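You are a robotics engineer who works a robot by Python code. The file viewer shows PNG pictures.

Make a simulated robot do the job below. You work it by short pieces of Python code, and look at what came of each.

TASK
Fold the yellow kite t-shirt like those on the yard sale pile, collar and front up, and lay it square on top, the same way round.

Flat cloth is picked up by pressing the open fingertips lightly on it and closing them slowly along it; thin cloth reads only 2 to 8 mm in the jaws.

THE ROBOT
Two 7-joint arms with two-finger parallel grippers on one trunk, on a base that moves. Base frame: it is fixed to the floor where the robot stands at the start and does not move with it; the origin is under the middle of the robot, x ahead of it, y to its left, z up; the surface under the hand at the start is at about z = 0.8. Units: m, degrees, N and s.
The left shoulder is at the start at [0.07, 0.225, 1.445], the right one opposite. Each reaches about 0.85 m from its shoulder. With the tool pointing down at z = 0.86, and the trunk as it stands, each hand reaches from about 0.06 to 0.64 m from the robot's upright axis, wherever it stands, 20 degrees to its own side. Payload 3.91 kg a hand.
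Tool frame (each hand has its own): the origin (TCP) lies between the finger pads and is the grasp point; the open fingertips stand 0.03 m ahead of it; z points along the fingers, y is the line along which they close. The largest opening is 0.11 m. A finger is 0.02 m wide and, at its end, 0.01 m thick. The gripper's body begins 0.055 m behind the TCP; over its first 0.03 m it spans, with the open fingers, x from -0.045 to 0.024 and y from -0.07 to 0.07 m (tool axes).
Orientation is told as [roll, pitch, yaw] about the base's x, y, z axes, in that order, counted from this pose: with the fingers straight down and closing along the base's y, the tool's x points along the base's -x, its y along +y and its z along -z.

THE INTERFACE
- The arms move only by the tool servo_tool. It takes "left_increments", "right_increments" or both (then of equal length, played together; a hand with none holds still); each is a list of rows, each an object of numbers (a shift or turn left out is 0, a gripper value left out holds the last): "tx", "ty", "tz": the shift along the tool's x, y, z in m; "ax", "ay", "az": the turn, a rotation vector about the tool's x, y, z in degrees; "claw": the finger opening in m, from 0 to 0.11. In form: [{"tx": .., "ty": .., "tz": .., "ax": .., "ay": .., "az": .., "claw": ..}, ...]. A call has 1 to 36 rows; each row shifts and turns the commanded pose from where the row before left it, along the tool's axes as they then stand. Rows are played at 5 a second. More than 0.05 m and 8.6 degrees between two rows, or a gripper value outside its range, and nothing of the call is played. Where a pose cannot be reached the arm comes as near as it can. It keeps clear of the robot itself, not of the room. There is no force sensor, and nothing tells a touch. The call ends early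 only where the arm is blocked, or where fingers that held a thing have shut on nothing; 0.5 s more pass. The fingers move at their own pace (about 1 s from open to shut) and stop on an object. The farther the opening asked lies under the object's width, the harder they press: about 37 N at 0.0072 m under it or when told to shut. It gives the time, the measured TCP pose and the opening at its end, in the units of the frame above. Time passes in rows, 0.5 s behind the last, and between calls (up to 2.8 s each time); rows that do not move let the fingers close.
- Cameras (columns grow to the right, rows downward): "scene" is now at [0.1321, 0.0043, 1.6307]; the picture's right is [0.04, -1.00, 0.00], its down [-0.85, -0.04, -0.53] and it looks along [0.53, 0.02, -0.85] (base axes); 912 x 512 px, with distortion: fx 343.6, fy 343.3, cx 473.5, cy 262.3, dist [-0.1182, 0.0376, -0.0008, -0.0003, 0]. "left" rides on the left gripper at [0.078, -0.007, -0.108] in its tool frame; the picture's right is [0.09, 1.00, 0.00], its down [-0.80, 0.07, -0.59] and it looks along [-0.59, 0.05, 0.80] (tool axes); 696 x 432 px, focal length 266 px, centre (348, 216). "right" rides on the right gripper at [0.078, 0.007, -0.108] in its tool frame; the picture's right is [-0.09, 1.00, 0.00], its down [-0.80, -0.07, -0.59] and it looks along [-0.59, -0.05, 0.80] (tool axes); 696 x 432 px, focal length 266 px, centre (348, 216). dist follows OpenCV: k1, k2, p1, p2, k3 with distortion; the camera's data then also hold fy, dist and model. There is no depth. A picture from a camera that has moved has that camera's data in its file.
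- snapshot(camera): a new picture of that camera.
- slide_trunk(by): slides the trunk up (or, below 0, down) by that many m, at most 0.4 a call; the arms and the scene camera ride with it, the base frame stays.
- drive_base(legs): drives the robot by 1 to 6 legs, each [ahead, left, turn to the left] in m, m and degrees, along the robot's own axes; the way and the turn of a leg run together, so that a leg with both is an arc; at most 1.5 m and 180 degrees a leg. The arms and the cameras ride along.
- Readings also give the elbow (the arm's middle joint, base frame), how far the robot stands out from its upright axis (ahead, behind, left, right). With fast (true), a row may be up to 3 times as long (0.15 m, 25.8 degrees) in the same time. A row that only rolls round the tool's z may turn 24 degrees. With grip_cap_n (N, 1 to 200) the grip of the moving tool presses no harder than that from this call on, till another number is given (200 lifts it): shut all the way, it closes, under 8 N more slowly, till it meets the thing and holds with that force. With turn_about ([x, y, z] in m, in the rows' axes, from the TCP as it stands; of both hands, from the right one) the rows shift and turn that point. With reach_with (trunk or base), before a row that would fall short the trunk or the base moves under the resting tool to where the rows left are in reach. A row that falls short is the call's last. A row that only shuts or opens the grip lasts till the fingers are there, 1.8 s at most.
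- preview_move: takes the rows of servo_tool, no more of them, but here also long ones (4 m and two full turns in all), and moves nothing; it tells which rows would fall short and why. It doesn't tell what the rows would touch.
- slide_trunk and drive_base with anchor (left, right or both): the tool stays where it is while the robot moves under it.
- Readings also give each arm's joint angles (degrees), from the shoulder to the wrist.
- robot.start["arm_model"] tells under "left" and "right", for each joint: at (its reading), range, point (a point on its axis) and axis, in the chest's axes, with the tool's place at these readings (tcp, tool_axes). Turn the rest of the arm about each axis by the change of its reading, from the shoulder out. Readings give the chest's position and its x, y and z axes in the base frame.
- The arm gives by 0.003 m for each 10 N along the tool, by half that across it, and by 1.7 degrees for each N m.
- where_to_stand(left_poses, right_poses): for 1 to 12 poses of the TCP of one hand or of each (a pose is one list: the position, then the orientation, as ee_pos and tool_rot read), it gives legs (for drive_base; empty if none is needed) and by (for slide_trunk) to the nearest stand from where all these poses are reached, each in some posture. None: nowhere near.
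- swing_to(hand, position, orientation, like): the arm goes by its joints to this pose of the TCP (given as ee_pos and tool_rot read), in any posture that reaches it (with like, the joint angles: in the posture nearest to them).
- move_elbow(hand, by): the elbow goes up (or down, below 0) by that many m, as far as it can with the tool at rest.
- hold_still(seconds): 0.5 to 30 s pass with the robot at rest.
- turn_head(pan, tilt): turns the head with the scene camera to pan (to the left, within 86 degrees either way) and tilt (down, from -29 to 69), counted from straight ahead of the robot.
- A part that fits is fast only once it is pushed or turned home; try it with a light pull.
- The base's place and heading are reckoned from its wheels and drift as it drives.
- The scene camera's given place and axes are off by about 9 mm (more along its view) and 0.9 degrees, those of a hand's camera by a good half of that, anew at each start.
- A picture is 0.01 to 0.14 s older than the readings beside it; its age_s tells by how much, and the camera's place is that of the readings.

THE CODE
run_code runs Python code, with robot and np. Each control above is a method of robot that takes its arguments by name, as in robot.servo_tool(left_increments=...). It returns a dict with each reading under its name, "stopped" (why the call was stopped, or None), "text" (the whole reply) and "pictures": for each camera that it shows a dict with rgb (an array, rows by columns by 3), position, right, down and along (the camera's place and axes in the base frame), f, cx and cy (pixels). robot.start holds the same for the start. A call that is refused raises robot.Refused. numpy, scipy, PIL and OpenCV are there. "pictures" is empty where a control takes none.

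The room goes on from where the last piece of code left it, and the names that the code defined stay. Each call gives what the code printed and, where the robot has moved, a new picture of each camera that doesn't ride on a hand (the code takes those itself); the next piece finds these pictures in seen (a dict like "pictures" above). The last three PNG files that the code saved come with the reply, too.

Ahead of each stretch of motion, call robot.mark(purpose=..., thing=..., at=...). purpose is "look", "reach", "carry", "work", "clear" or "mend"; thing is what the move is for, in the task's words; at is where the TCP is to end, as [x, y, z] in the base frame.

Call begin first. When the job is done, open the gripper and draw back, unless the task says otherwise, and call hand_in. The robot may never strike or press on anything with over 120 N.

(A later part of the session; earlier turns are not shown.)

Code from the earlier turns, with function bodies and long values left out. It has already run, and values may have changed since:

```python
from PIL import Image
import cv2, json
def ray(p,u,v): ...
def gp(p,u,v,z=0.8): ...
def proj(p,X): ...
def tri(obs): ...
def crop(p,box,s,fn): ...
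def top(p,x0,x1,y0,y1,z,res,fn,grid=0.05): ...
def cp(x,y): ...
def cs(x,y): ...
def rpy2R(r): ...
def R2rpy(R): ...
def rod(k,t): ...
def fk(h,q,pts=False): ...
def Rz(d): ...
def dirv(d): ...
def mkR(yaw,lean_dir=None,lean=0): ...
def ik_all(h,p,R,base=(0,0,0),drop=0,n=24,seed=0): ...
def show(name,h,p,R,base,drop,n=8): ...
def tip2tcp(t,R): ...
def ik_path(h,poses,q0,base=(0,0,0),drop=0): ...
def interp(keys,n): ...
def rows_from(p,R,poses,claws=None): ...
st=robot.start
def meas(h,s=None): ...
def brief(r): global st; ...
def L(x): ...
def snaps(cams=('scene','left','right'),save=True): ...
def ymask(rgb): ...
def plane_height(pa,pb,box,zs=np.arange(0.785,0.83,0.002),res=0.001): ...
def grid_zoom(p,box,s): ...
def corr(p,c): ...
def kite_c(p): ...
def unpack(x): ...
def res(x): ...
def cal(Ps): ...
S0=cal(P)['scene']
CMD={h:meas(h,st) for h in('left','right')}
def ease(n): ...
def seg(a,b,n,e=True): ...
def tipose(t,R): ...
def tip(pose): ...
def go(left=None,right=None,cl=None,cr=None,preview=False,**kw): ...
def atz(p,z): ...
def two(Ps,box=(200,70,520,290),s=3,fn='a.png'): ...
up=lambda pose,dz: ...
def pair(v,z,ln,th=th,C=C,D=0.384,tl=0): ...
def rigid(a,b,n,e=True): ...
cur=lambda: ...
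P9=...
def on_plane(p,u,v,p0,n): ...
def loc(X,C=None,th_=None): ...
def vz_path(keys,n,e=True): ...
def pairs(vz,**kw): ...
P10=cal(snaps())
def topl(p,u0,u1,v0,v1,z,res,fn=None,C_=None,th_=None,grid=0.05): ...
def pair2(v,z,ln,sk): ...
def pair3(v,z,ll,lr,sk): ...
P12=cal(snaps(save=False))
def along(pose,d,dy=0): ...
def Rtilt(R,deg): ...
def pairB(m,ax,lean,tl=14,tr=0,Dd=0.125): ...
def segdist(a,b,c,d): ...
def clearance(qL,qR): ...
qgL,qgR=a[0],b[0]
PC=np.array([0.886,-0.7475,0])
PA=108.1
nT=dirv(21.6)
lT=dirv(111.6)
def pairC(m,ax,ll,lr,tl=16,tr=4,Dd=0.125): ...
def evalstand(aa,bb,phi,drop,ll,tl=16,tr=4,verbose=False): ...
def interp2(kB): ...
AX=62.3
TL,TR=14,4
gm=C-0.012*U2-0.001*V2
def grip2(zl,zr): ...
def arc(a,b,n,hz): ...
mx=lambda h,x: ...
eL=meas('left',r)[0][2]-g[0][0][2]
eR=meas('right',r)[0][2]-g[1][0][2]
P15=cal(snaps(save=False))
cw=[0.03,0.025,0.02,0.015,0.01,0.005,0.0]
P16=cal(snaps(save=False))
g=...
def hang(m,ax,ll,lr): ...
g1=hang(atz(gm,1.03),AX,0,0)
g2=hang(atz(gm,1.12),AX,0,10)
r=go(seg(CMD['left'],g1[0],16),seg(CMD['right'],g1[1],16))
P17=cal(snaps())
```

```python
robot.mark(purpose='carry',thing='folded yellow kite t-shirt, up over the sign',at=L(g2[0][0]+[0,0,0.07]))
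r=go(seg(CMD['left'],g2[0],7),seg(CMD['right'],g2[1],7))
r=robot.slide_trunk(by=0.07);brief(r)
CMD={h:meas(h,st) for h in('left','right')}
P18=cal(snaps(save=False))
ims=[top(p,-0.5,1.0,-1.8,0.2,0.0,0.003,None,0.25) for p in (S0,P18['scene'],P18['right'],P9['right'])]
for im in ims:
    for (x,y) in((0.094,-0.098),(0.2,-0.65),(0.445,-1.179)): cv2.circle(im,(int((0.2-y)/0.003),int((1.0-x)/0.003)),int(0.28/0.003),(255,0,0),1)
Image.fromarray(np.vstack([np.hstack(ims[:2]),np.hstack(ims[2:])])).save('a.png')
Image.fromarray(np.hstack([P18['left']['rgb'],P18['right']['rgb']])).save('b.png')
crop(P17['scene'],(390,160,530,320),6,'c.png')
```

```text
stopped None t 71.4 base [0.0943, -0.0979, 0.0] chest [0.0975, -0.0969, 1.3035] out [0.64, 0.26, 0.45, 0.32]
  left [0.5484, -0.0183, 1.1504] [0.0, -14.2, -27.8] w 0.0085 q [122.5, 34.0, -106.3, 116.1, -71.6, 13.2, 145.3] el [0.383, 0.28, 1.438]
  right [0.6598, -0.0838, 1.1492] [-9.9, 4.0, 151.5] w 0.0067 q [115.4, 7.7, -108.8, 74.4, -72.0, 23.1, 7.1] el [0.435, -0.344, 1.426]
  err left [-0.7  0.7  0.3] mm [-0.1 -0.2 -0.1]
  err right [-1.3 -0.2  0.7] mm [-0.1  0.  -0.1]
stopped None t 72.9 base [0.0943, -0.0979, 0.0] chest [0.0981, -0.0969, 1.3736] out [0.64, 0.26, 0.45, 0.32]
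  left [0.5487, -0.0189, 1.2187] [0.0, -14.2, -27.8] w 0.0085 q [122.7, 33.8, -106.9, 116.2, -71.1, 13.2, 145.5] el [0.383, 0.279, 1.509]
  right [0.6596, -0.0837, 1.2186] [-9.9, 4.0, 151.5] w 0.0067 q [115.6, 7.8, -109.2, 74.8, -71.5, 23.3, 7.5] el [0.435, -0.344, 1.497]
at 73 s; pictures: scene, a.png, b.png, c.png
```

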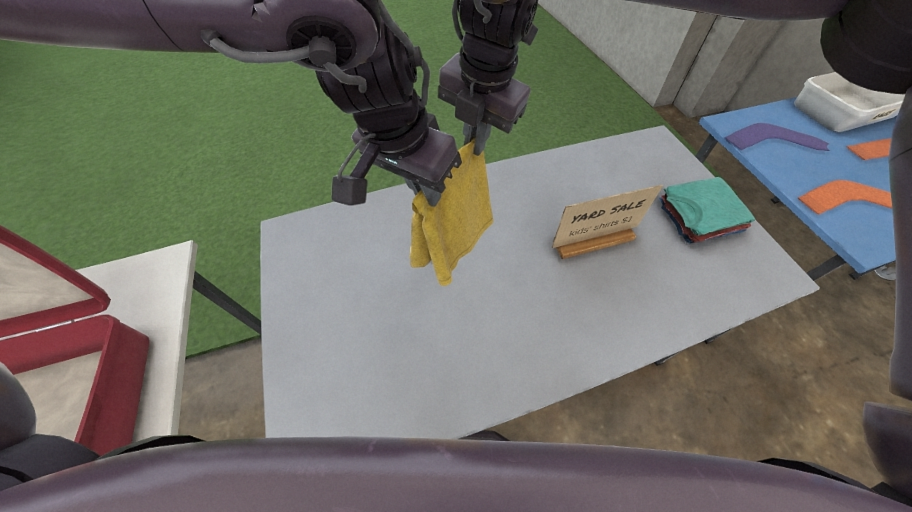

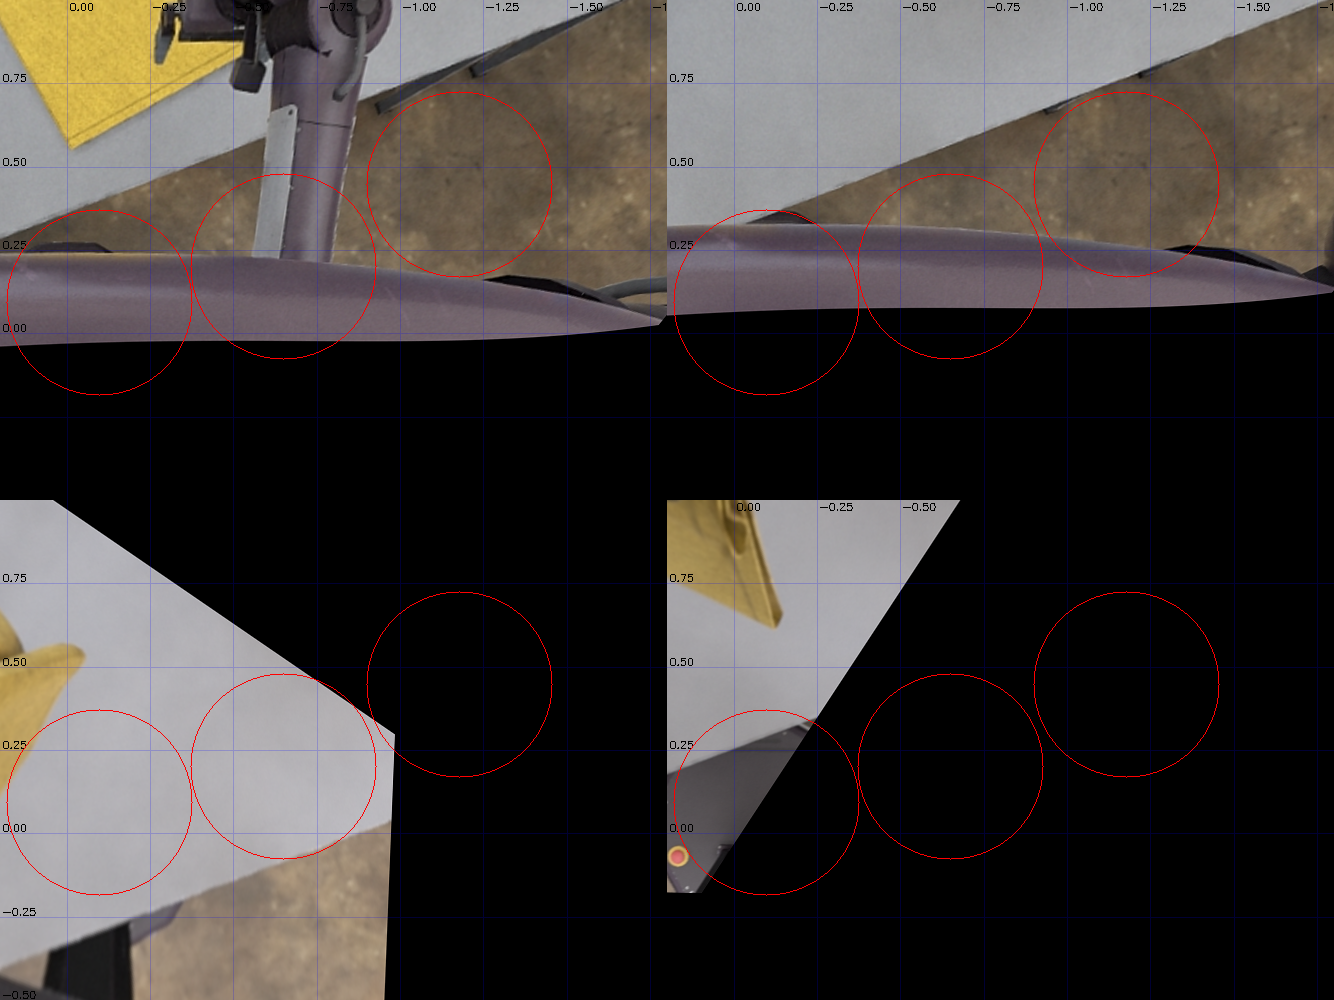

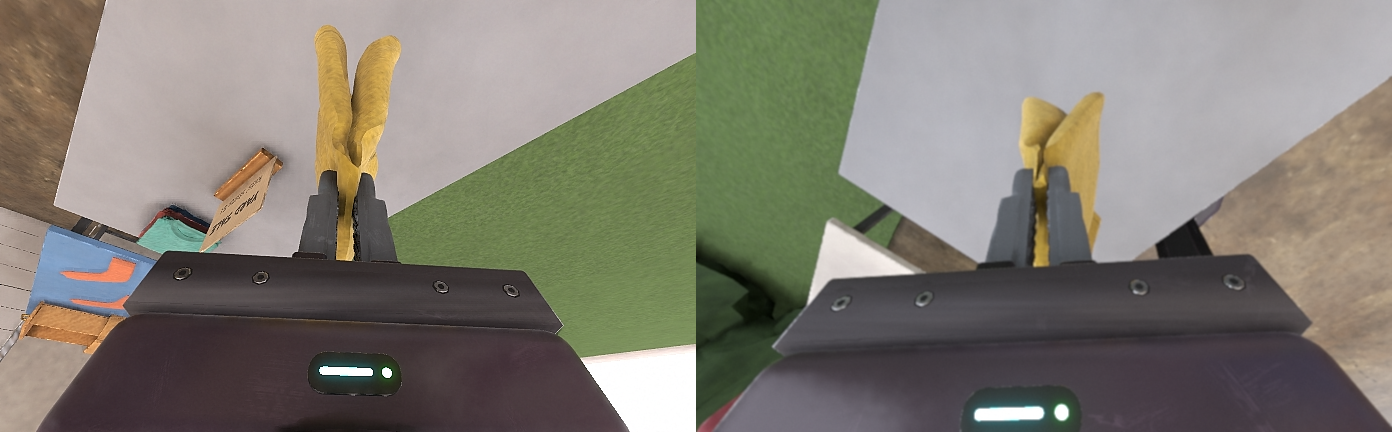

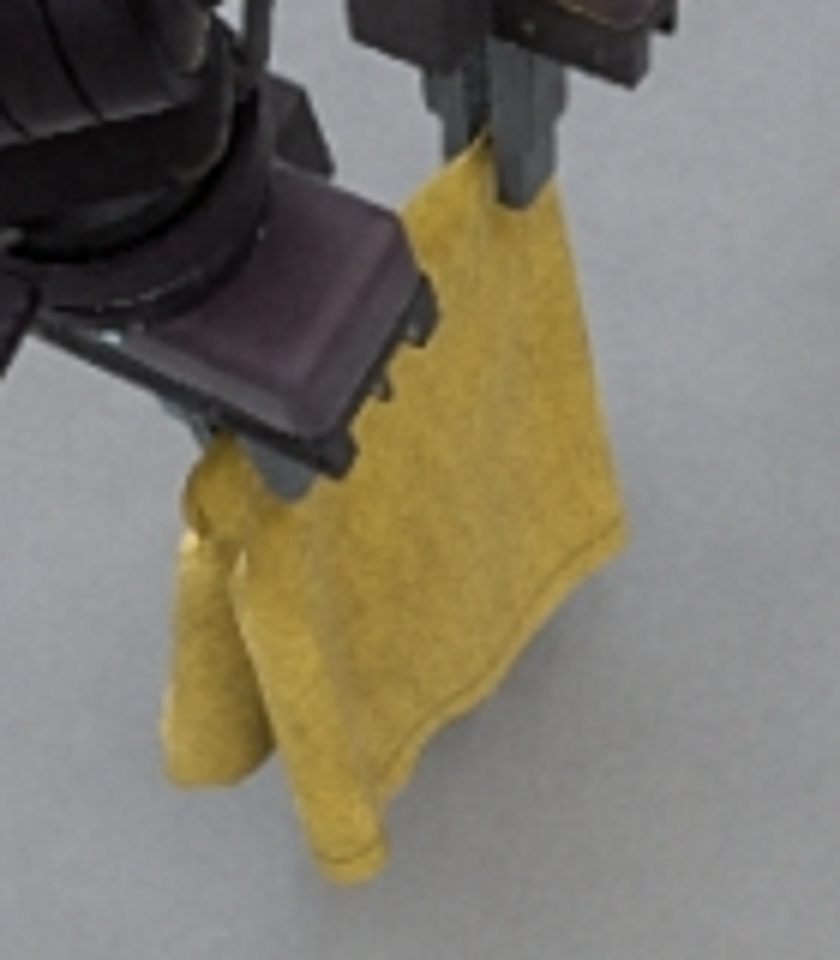

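```python
def evalstand2(b_,drop,PC=PC,PA=PA,ll=30,l0=5,r0=38):
    PU=dirv(PA)
    kB=[hang(PC+0.135*PU+[0,0,1.06],PA,l0,r0),hang(PC+0.03*PU+[0,0,0.96],PA,ll*.6,38),hang(PC-0.075*PU+[0,0,0.875],PA,ll,40),hang(PC-0.11*PU+[0,0,0.925],PA,ll,38)]
    A=ik_path('left',[kB[0][0]]*2+[k[0] for k in interp2(kB)],qgL,b_,drop)[2::2];B=ik_path('right',[kB[0][1]]*2+[k[1] for k in interp2(kB)],qgR,b_,drop)[2::2]
    f=lambda X:' '.join(f'{x[2]:.0f}' if x[1]<.15 else f'X{x[1]:.1f}' for x in X)
    print(np.round(b_,3),drop,'| L',f(A),'| R',f(B),'| clr',round(min(clearance(x[0],y[0]) for x,y in zip(A,B)),3),A[2][0].round(0),B[0][0].round(0))
for aa,bb,phi in((-0.03,-1.25,42),(-0.03,-1.25,45),(-0.03,-1.28,46),(-0.035,-1.22,42)):
    p=aa*nT+bb*lT;evalstand2((p[0],p[1],phi),0.072)
```

```text
[ 0.432 -1.173 42.   ] 0.072 | L 18 16 7 10 | R 11 34 41 46 | clr 0.052 [  63.  -16. -101.   40.  -73.  -47.  121.] [  86.  -12. -125.   21.  -27.   35.   -0.]
[ 0.432 -1.173 45.   ] 0.072 | L 19 17 5 8 | R 18 41 47 51 | clr 0.052 [ 59. -18. -94.  37. -68. -55. 111.] [  86.   -5. -109.   27.  -38.   25.  -14.]
[ 0.443 -1.201 46.   ] 0.072 | L 19 18 7 10 | R 11 33 40 46 | clr 0.052 [ 62. -16. -99.  40. -69. -49. 113.] [  86.  -12. -130.   18.  -23.   37.    6.]
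[ 0.417 -1.147 42.   ] 0.072 | L 18 15 3 6 | R 19 40 48 51 | clr 0.052 [ 58. -20. -90.  34. -68. -58. 110.] [  86.   -4. -107.   29.  -39.   25.  -17.]
at 73 s; pictures: none, as the robot has not moved
```

```python
def arc_leg(target):
    x,y,h=st['robot x, y, heading'];d=Rz(-h)[:2,:2]@(np.array(target[:2])-[x,y]);t=np.radians(target[2]-h)
    Vm=np.array([[np.sin(t)/t,-(1-np.cos(t))/t],[(1-np.cos(t))/t,np.sin(t)/t]]) if abs(t)>1e-6 else np.eye(2)
    return L(list(np.linalg.solve(Vm,d))+[target[2]-h])
leg=arc_leg((0.435,-1.175,43));print(leg)
robot.mark(purpose='carry',thing='folded yellow kite t-shirt, to the yard sale pile',at=[0.72,-0.77,1.22])
r=robot.drive_base(legs=[leg]);brief(r);print(r['text'][:300])
CMD={h:meas(h,st) for h in('left','right')}
P19=cal(snaps())
```

```text
[-0.07962065043242049, -1.1539099389674021, 43.0]
stopped None t 79.9 base [0.4388, -1.1703, 44.2] chest [0.4423, -1.1642, 1.3736] out [0.64, 0.26, 0.45, 0.32]
  left [0.7105, -0.7942, 1.2198] [-0.1, -14.2, 16.3] w 0.0084 q [122.8, 34.0, -106.8, 116.3, -71.2, 13.3, 145.4] el [0.385, -0.697, 1.509]
  right [0.8355, -0.7633, 1.2192] [-9.9, 4.0, -164.3] w 0.0066 q [115.7, 7.8, -109.1, 74.8, -71.5, 23.3, 7.6] el [0.857, -1.107, 1.498]
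time_s: 79.9
left_ee_pos: [0.7105, -0.7942, 1.2198]
left_tool_rot: [-0.1, -14.2, 16.3]
left_grip_width: 0.0084
left_joint angles: [122.8, 34.0, -106.8, 116.3, -71.2, 13.3, 145.4]
left_elbow: [0.385, -0.697, 1.509]
right_ee_pos: [0.8355, -0.7633, 1.2192]
right_tool_rot: [-9.9, 4.0, -164.3]
right_grip
at 80 s; pictures: scene, left.png, right.png
```

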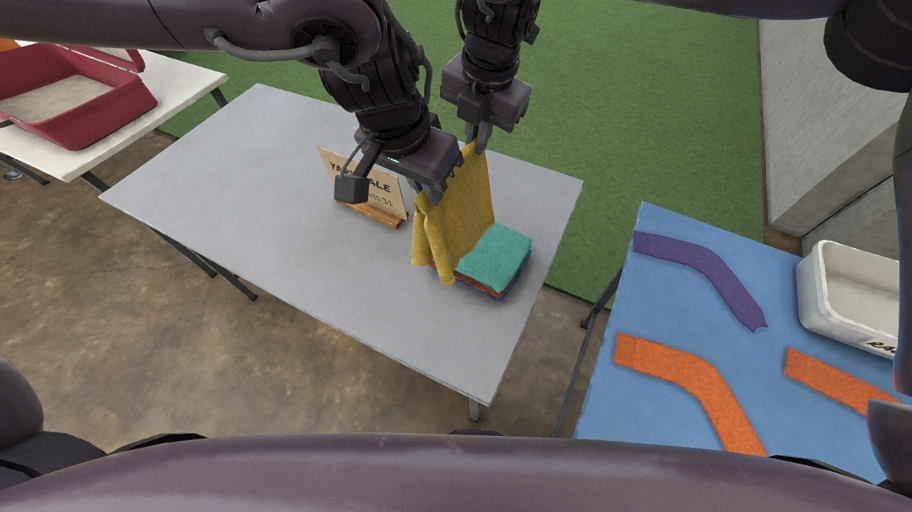

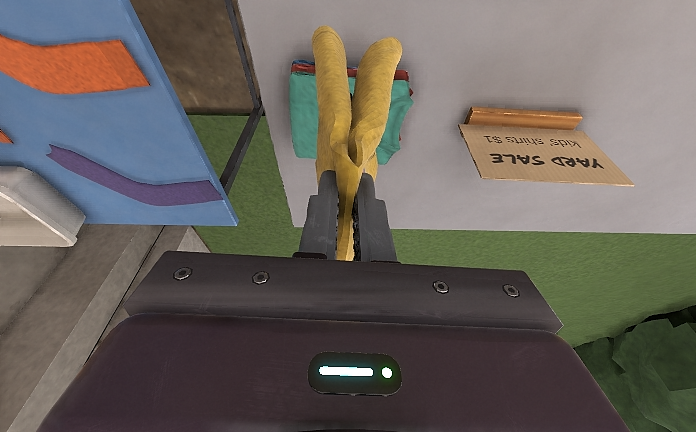

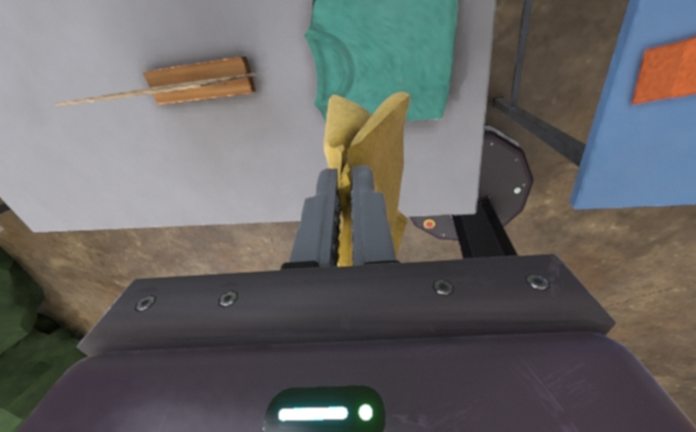

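```python
Image.fromarray(np.hstack([grid_zoom(P19['scene'],(410,200,550,320),5),grid_zoom(P19['left'],(280,50,420,170),5)])).save('a.png')
Image.fromarray(grid_zoom(P19['right'],(290,0,470,135),5)).save('b.png')
Image.fromarray(np.hstack([topl(P19[c],-0.15,0.15,-0.13,0.13,0.85,0.0005,None,PC,PA) for c in('scene','left','right')])).save('c.png')
```

```text
at 80 s; pictures: a.png, b.png, c.png
```

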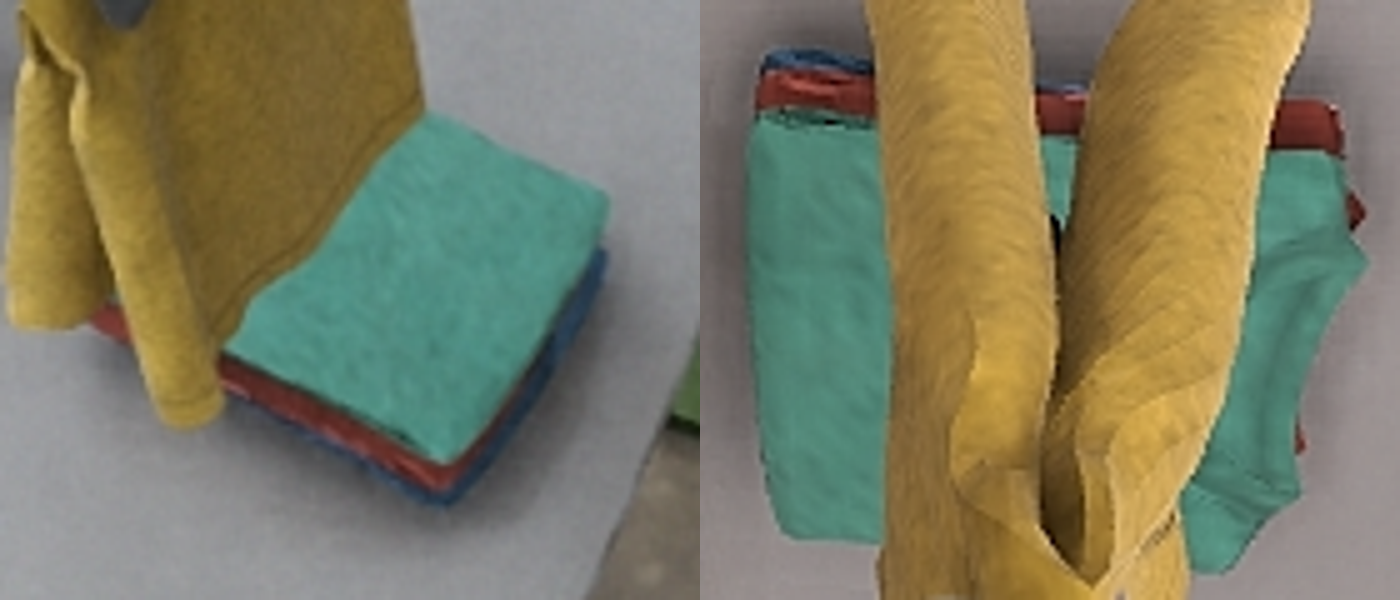

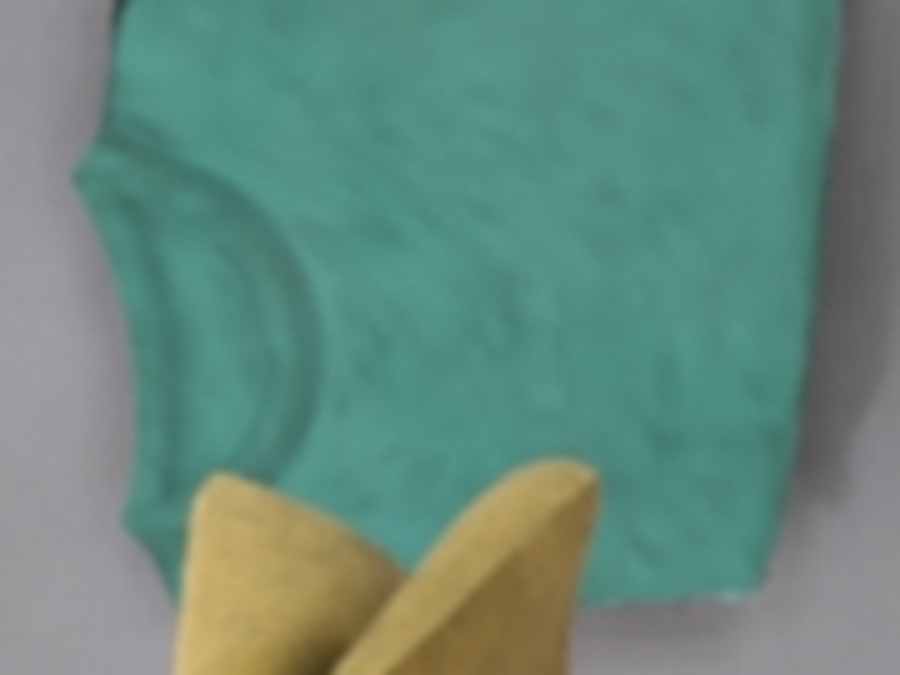

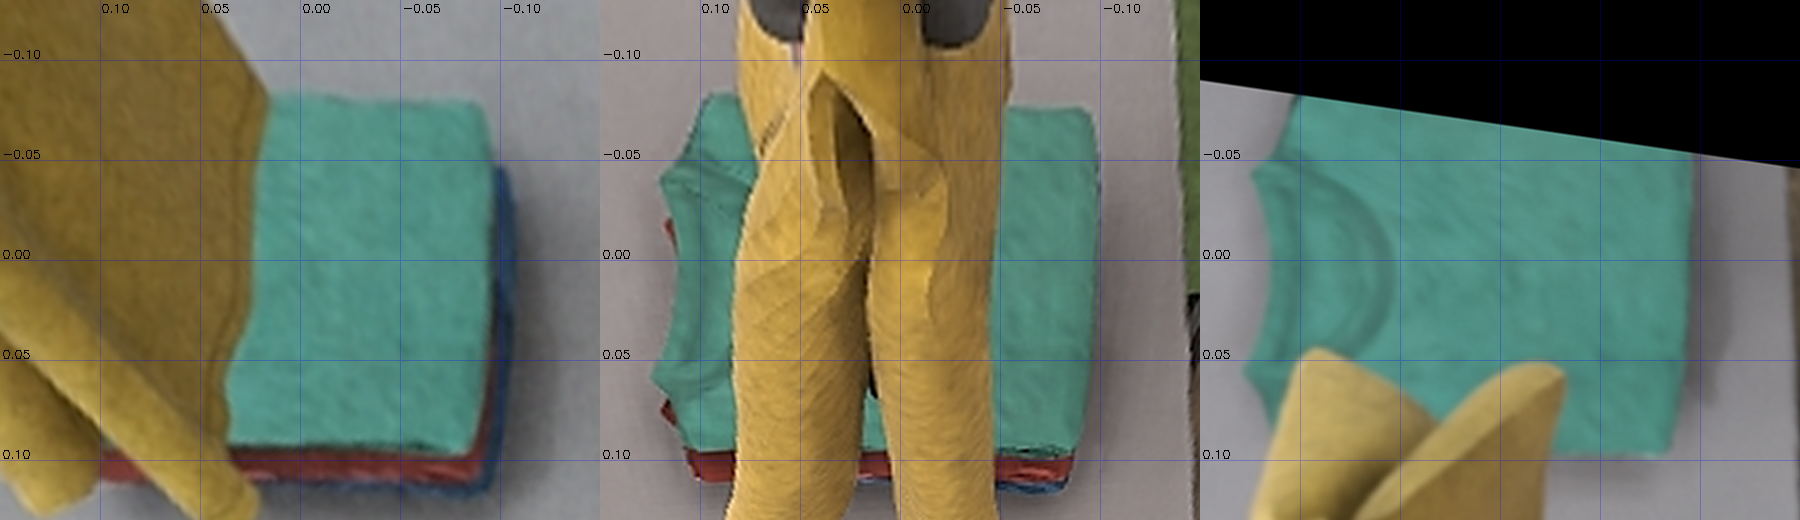

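```python
Lc,Rc,Sc=P19['left'],P19['right'],P19['scene']
for nm,ob in dict(colN=[(Lc,413.1,102.1),(Rc,313.9,103.5)],colF=[(Lc,399.5,148.9),(Rc,304.1,35.1)],crN=[(Sc,498.9,291.9),(Rc,441.5,117.9),(Lc,290.5,72.5)],crF=[(Sc,531,238.5),(Lc,296,156.5)]).items():
    X,e=tri(ob);print(nm,loc(X,PC,PA),np.round(e,4))
m=(tip(CMD['left'])+tip(CMD['right']))/2;axn=AX+44.2
print('tips mid',m,'axis',axn)
for nm,ob in dict(hemN=[(Sc,446,285),(Lc,326,26)],hemF=[(Sc,494.5,221),(Rc,407,94)],shN=[(Sc,418,265),(Lc,390,37)]).items():
    X,e=tri(ob);print(nm,loc(X,m*[1,1,0],axn)-[0,0,m[2]],np.round(e,4))
PC2=PC+0.006*dirv(PA)+0.008*dirv(PA+90);PA2=105.8;PU2=dirv(PA2);PV2=dirv(PA2+90)
def lay(u,z,ll,lr,dv=-0.002): return hang(PC2+u*PU2+dv*PV2+[0,0,z],PA2,ll,lr)
keysD=[(0.155,1.075,14,36),(0.125,1.035,17,37),(0.085,1.008,20,38),(0.025,0.962,25,39),(-0.042,0.898,31,40),(-0.078,0.869,33,40)]
ps=[lay(*k) for k in keysD]
e=(along(ps[-1][0],0.04,0.006),along(ps[-1][1],0.04,0.006))
t=go([p[0] for p in ps]+[e[0]],[p[1] for p in ps]+[e[1]],preview=True)
```

```text
colN [0.1279 0.0558 0.8454] [0.002 0.002]
colF [ 0.123  -0.0432  0.8482] [0.0021 0.0021]
crN [-0.0845  0.0969  0.8535] [0.0007 0.0012 0.0019]
crF [-0.0915 -0.0639  0.8661] [0.0018 0.0018]
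tips mid [ 0.7768 -0.775   1.1902] axis 106.5
hemN [-0.0274  0.0893 -0.1895] [0.0011 0.0011]
hemF [-0.0356 -0.0806 -0.1835] [0.0009 0.0009]
shN [ 0.0333  0.0887 -0.1724] [0.0027 0.0027]
PREVIEW left hand would fall short: row 6 (row 6: the arm would meet the robot's body; short by 0.016 m and 1.0 degrees; another posture of the arm reaches the last pose; with reach_with the robot looks for a place from which the rows are in reach)
at 80 s; pictures: scene
```

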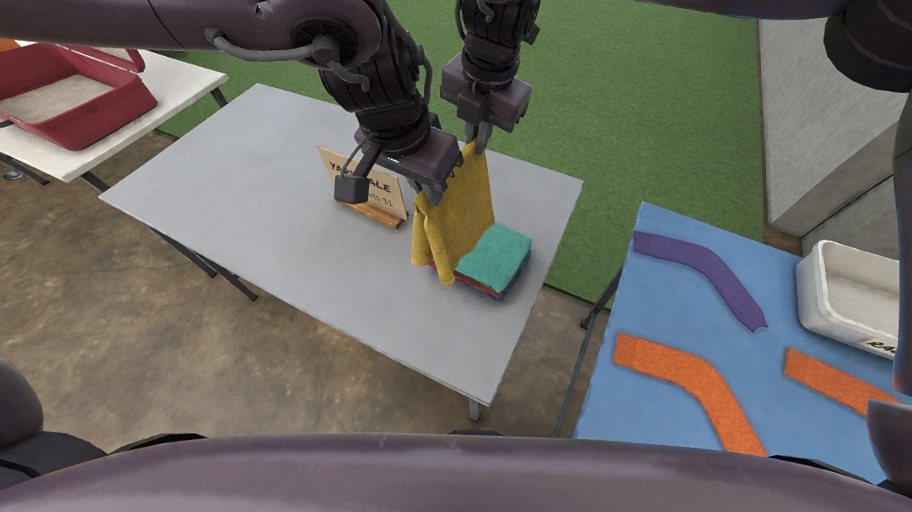

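```python
for nm,ob in dict(signTop=[(Lc,481,178),(Sc,397,173)],signBot=[(Lc,458,123),(Sc,408,218),(Rc,256,75)]).items():
    X,e=tri(ob);print(nm,loc(X,PC2,PA2),np.round(e,4))
print('signbase',loc(gp(Rc,253,96,0.815),PC2,PA2),loc(gp(Rc,246,57,0.815),PC2,PA2))
for le in (30,27,24,20):
    keysD=[(0.135,1.07,14,30),(0.112,1.035,17,34),(0.075,1.008,min(le,20),38),(0.02,0.962,min(le,24),39),(-0.044,0.90,le,40),(-0.078,0.872,le,40)]
    vz=vz_path(keysD,14);ps=[lay(*k) for k in vz]
    pre=rigid(cur(),lay(*keysD[0]),6)
    es=[(along(ps[-1][0],d,0.006),along(ps[-1][1],d,0.006)) for d in(0.015,0.03,0.045)]
    print(le,end=' ');t=go(pre[0]+[p[0] for p in ps+es],pre[1]+[p[1] for p in ps+es],preview=True)
```

```text
signTop [0.2255 0.0045 0.9869] [0.0056 0.0056]
signBot [0.2288 0.003  0.8216] [0.0052 0.004  0.0018]
signbase [0.2508 0.0375 0.815 ] [ 0.2453 -0.0262  0.815 ]
30 PREVIEW every row is in reach
27 PREVIEW every row is in reach
24 PREVIEW every row is in reach
20 PREVIEW every row is in reach
at 80 s; pictures: scene
```

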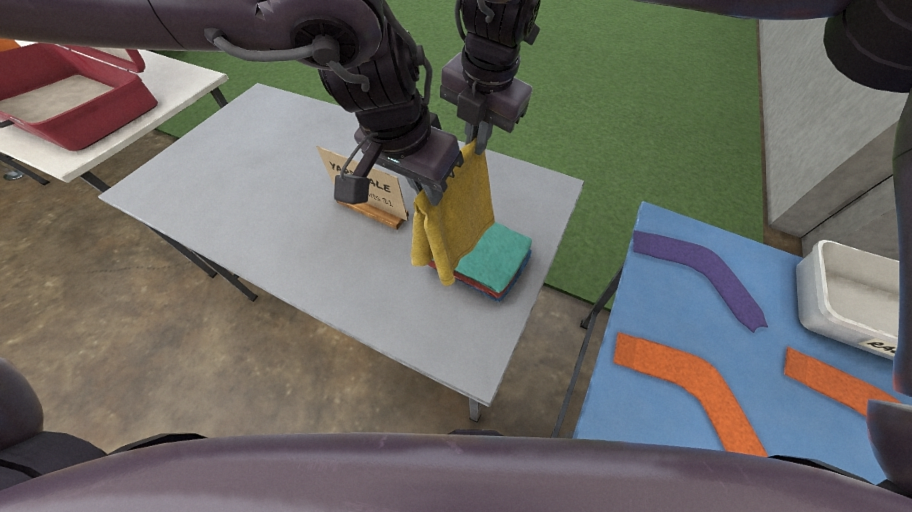

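```python
startp=lay(0.128,1.068,15,30)
a=rigid(cur(),startp,14)
print(mx('left',a[0]),mx('right',a[1]))
robot.mark(purpose='carry',thing='folded yellow kite t-shirt, over the collar end of the pile',at=L(startp[0][0]))
r=go(*a)
P20=cal(snaps())
crop(P20['scene'],(360,130,560,320),5,'a.png')
```

```text
(np.float64(0.019541852631982576), np.float64(1.4488358515850972)) (np.float64(0.01959721763601817), np.float64(1.93108719239223))
stopped None t 84.1 base [0.4388, -1.1703, 44.2] chest [0.4435, -1.1637, 1.3734] out [0.77, 0.26, 0.39, 0.29]
  left [0.7796, -0.647, 1.0971] [15.3, -13.6, 12.1] w 0.0083 q [108.9, 20.2, -123.6, 84.7, -61.5, -0.4, 124.0] el [0.468, -0.704, 1.456]
  right [0.9062, -0.6182, 1.0933] [-29.9, 3.6, -166.2] w 0.0066 q [90.5, -10.3, -118.4, 26.0, -43.1, 28.9, -5.5] el [0.805, -1.027, 1.367]
  err left [ 0.6 -0.3 -0. ] mm [-0.1 -0.1 -0. ]
  err right [0.9 0.5 0.4] mm [-0.1 -0.2 -0. ]
at 85 s; pictures: scene, left.png, right.png, a.png
```

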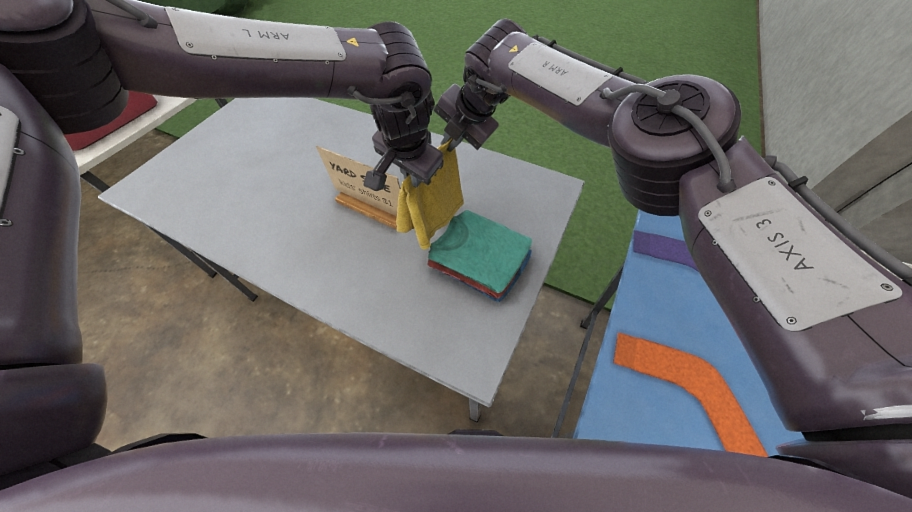

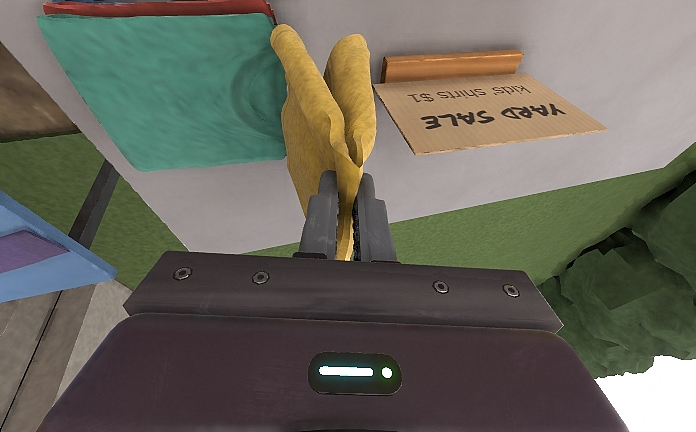

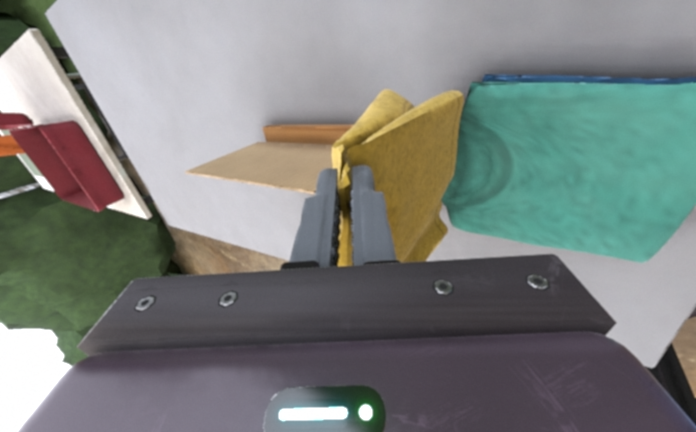

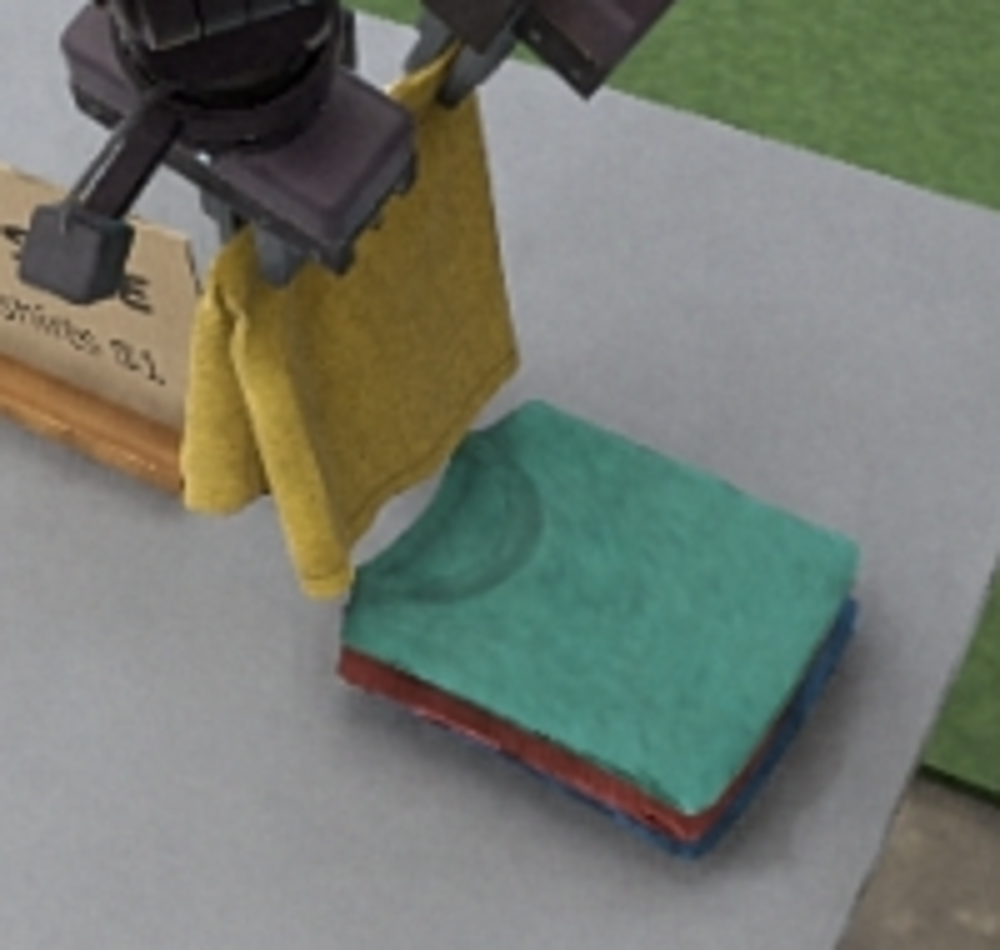

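```python
Lc,Rc,Sc=P20['left'],P20['right'],P20['scene']
for nm,ob in dict(hemN=[(Sc,425,249),(Lc,284,25)],hemF=[(Sc,463.5,203),(Rc,462,93)],shN=[(Sc,401,231.5),(Lc,355,35)],
   tealNcr=[(Sc,498.5,292.5),(Lc,37,19),(Rc,650,261)],tealFcr=[(Sc,531,238.5),(Lc,139,171)],tealFsh=[(Sc,466,210),(Rc,472,84)],tealNsh=[(Sc,428,258.5),(Lc,272,16),(Rc,452,224)]).items():
    X,e=tri(ob);print(nm,loc(X,PC2,PA2),np.round(e,4))
Image.fromarray(np.hstack([topl(P20[c],-0.15,0.15,-0.13,0.13,0.85,0.0005,None,PC2,PA2) for c in('scene','left','right')])).save('c.png')
```

```text
hemN [0.11   0.0843 0.8702] [0.0025 0.0025]
hemF [ 0.1033 -0.0829  0.877 ] [0.001 0.001]
shN [0.1735 0.0861 0.8995] [0.0019 0.0019]
tealNcr [-0.0938  0.084   0.8528] [0.002  0.0015 0.001 ]
tealFcr [-0.0926 -0.0838  0.857 ] [0.0009 0.0009]
tealFsh [ 0.0992 -0.0872  0.8476] [0.0013 0.0013]
tealNsh [0.1001 0.0896 0.8488] [0.0026 0.0018 0.0016]
at 85 s; pictures: c.png
```

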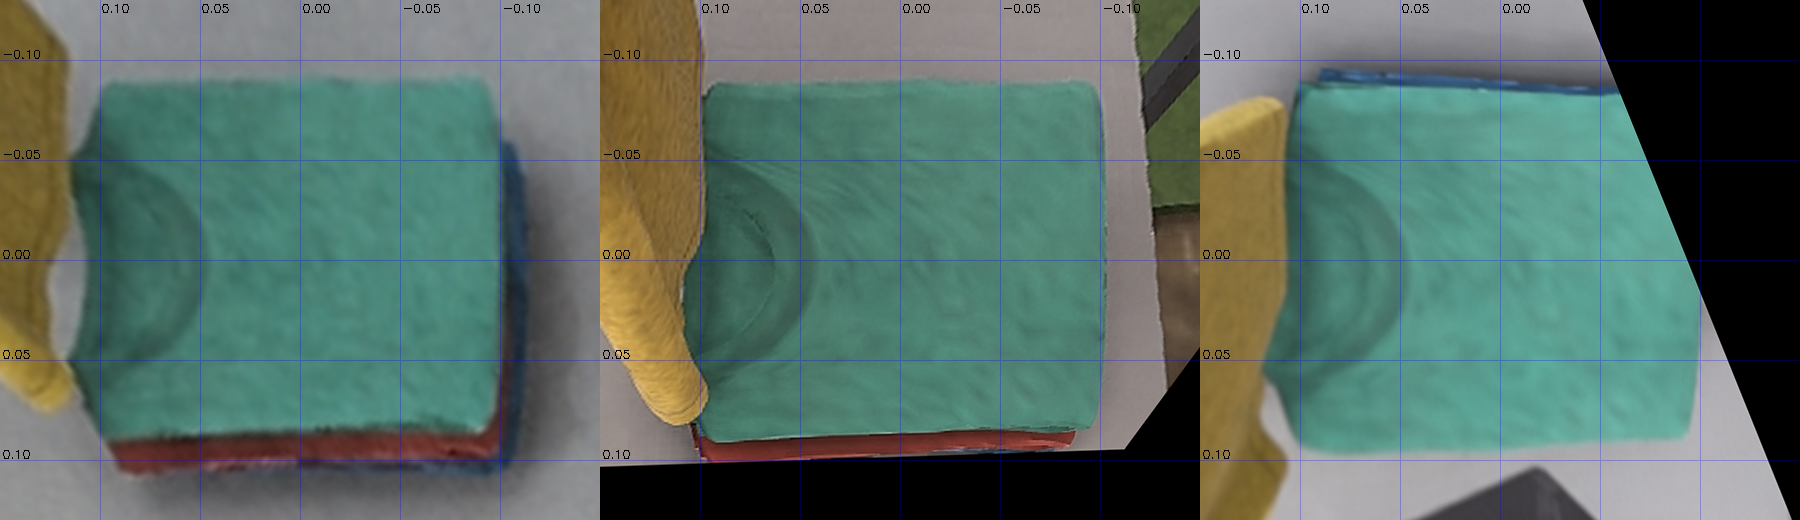

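```python
keysD=[(0.128,1.068,15,30),(0.135,1.046,17,33),(0.127,1.029,19,35),(0.10,1.018,21,36),(0.06,1.002,24,38),(0.015,0.967,27,39),(-0.04,0.908,30,40),(-0.076,0.875,30,40)]
vz=vz_path(keysD,26);print(vz[:,:2].round(3).tolist())
ps=[lay(*k) for k in vz];l=[p[0] for p in ps];r_=[p[1] for p in ps]
t=go(l,r_,preview=True)
if 'short' not in t:
    robot.mark(purpose='carry',thing='folded yellow kite t-shirt, lay it on the pile',at=L(l[-1][0]))
    k=14
    r=go(l[:k],r_[:k])
    P21=cal(snaps());crop(P21['scene'],(380,150,580,320),5,'a.png')
```

```text
[[0.131, 1.064], [0.133, 1.058], [0.135, 1.051], [0.134, 1.042], [0.129, 1.032], [0.122, 1.026], [0.109, 1.021], [0.096, 1.016], [0.083, 1.012], [0.069, 1.006], [0.056, 1.0], [0.043, 0.991], [0.031, 0.981], [0.019, 0.97], [0.008, 0.96], [-0.003, 0.949], [-0.013, 0.938], [-0.022, 0.927], [-0.031, 0.917], [-0.04, 0.908], [-0.048, 0.9], [-0.056, 0.893], [-0.062, 0.887], [-0.068, 0.882], [-0.073, 0.878], [-0.076, 0.875]]
PREVIEW every row is in reach
stopped None t 88.8 base [0.4388, -1.1703, 44.2] chest [0.4445, -1.165, 1.3741] out [0.71, 0.26, 0.29, 0.4]
  left [0.8116, -0.7584, 0.9976] [27.5, -12.7, 9.2] w 0.0083 q [93.8, -2.2, -123.8, 76.6, -69.3, -16.9, 139.7] el [0.566, -0.771, 1.383]
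  right [0.937, -0.7266, 0.9933] [-39.0, 2.9, -166.9] w 0.0064 q [81.7, 21.4, -112.2, 63.3, -24.8, 9.7, -10.7] el [0.912, -1.151, 1.326]
  err left [ 1.4 -1.3  0.1] mm [ 0.1 -0.2 -0.2]
  err right [0.9 0.8 0.5] mm [-0.   0.2 -0.2]
at 89 s; pictures: scene, left.png, right.png, a.png
```

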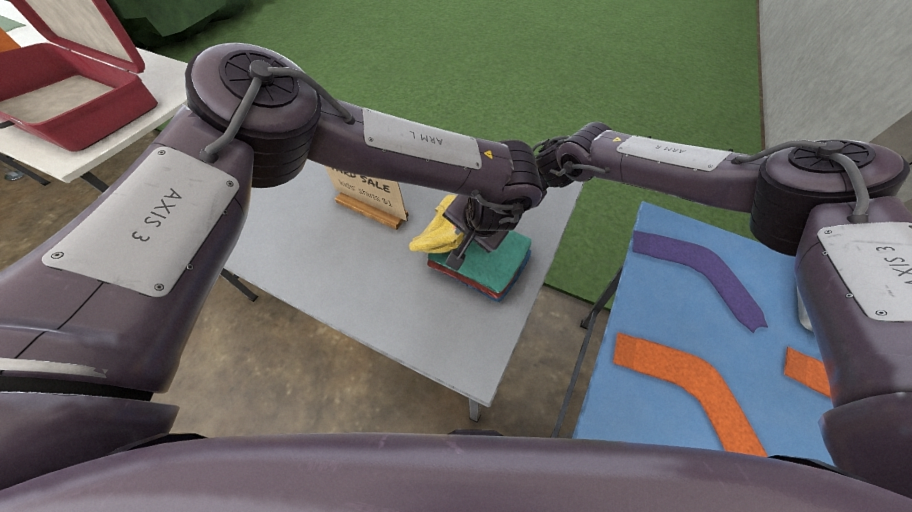

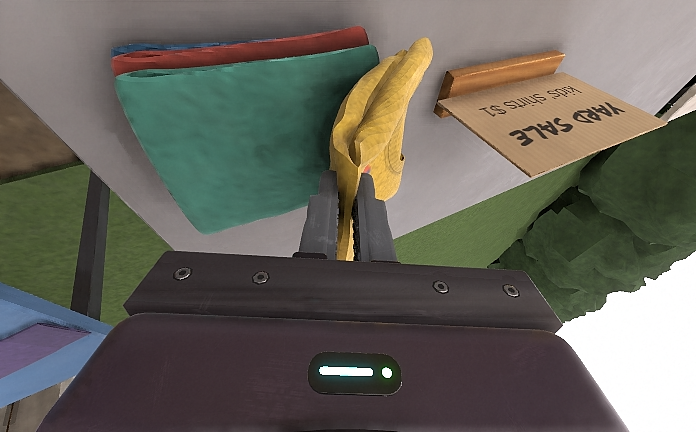

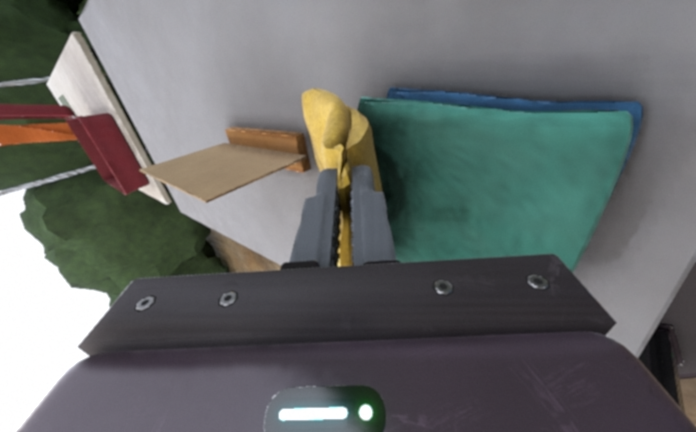

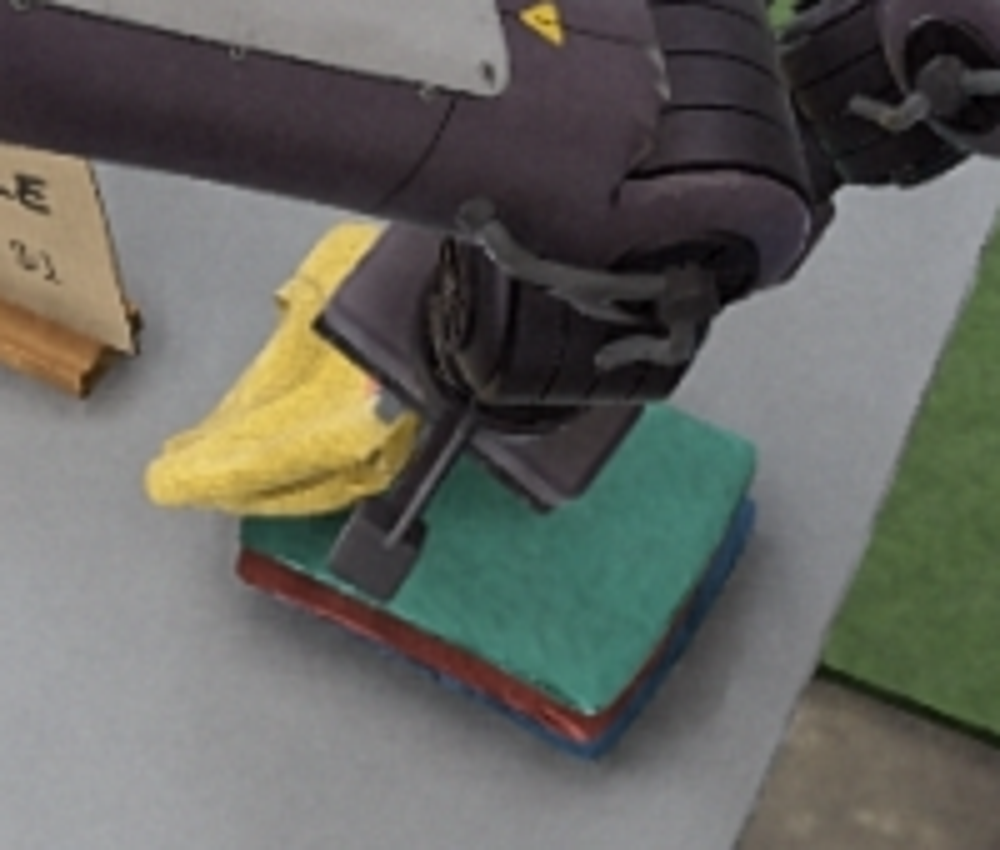

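```python
Image.fromarray(np.hstack([grid_zoom(P21['left'],(300,20,450,220),4),grid_zoom(P21['right'],(280,60,430,260),4)])).save('b.png')
r=go(l[k:],r_[k:])
P22=cal(snaps(save=False));crop(P22['scene'],(380,160,580,330),5,'a.png')
Image.fromarray(np.hstack([grid_zoom(P22['left'],(220,40,620,290),2),grid_zoom(P22['right'],(100,40,500,290),2)])).save('c.png')
```

```text
stopped None t 91.7 base [0.4388, -1.1702, 44.2] chest [0.4443, -1.1664, 1.3741] out [0.66, 0.26, 0.29, 0.44]
  left [0.8382, -0.8505, 0.9015] [31.1, -12.1, 8.6] w 0.0085 q [69.1, -18.1, -115.6, 48.3, -73.0, -34.8, 131.3] el [0.594, -0.858, 1.267]
  right [0.962, -0.8178, 0.8976] [-40.2, 3.0, -166.8] w 0.0067 q [71.3, 30.9, -115.4, 64.7, -12.9, 10.9, -19.2] el [0.921, -1.207, 1.281]
  err left [ 1.7 -0.8  0.3] mm [ 0.3  0.  -0. ]
  err right [-0.   1.3  0.7] mm [ 0.1  0.1 -0. ]
at 92 s; pictures: scene, b.png, a.png, c.png
```

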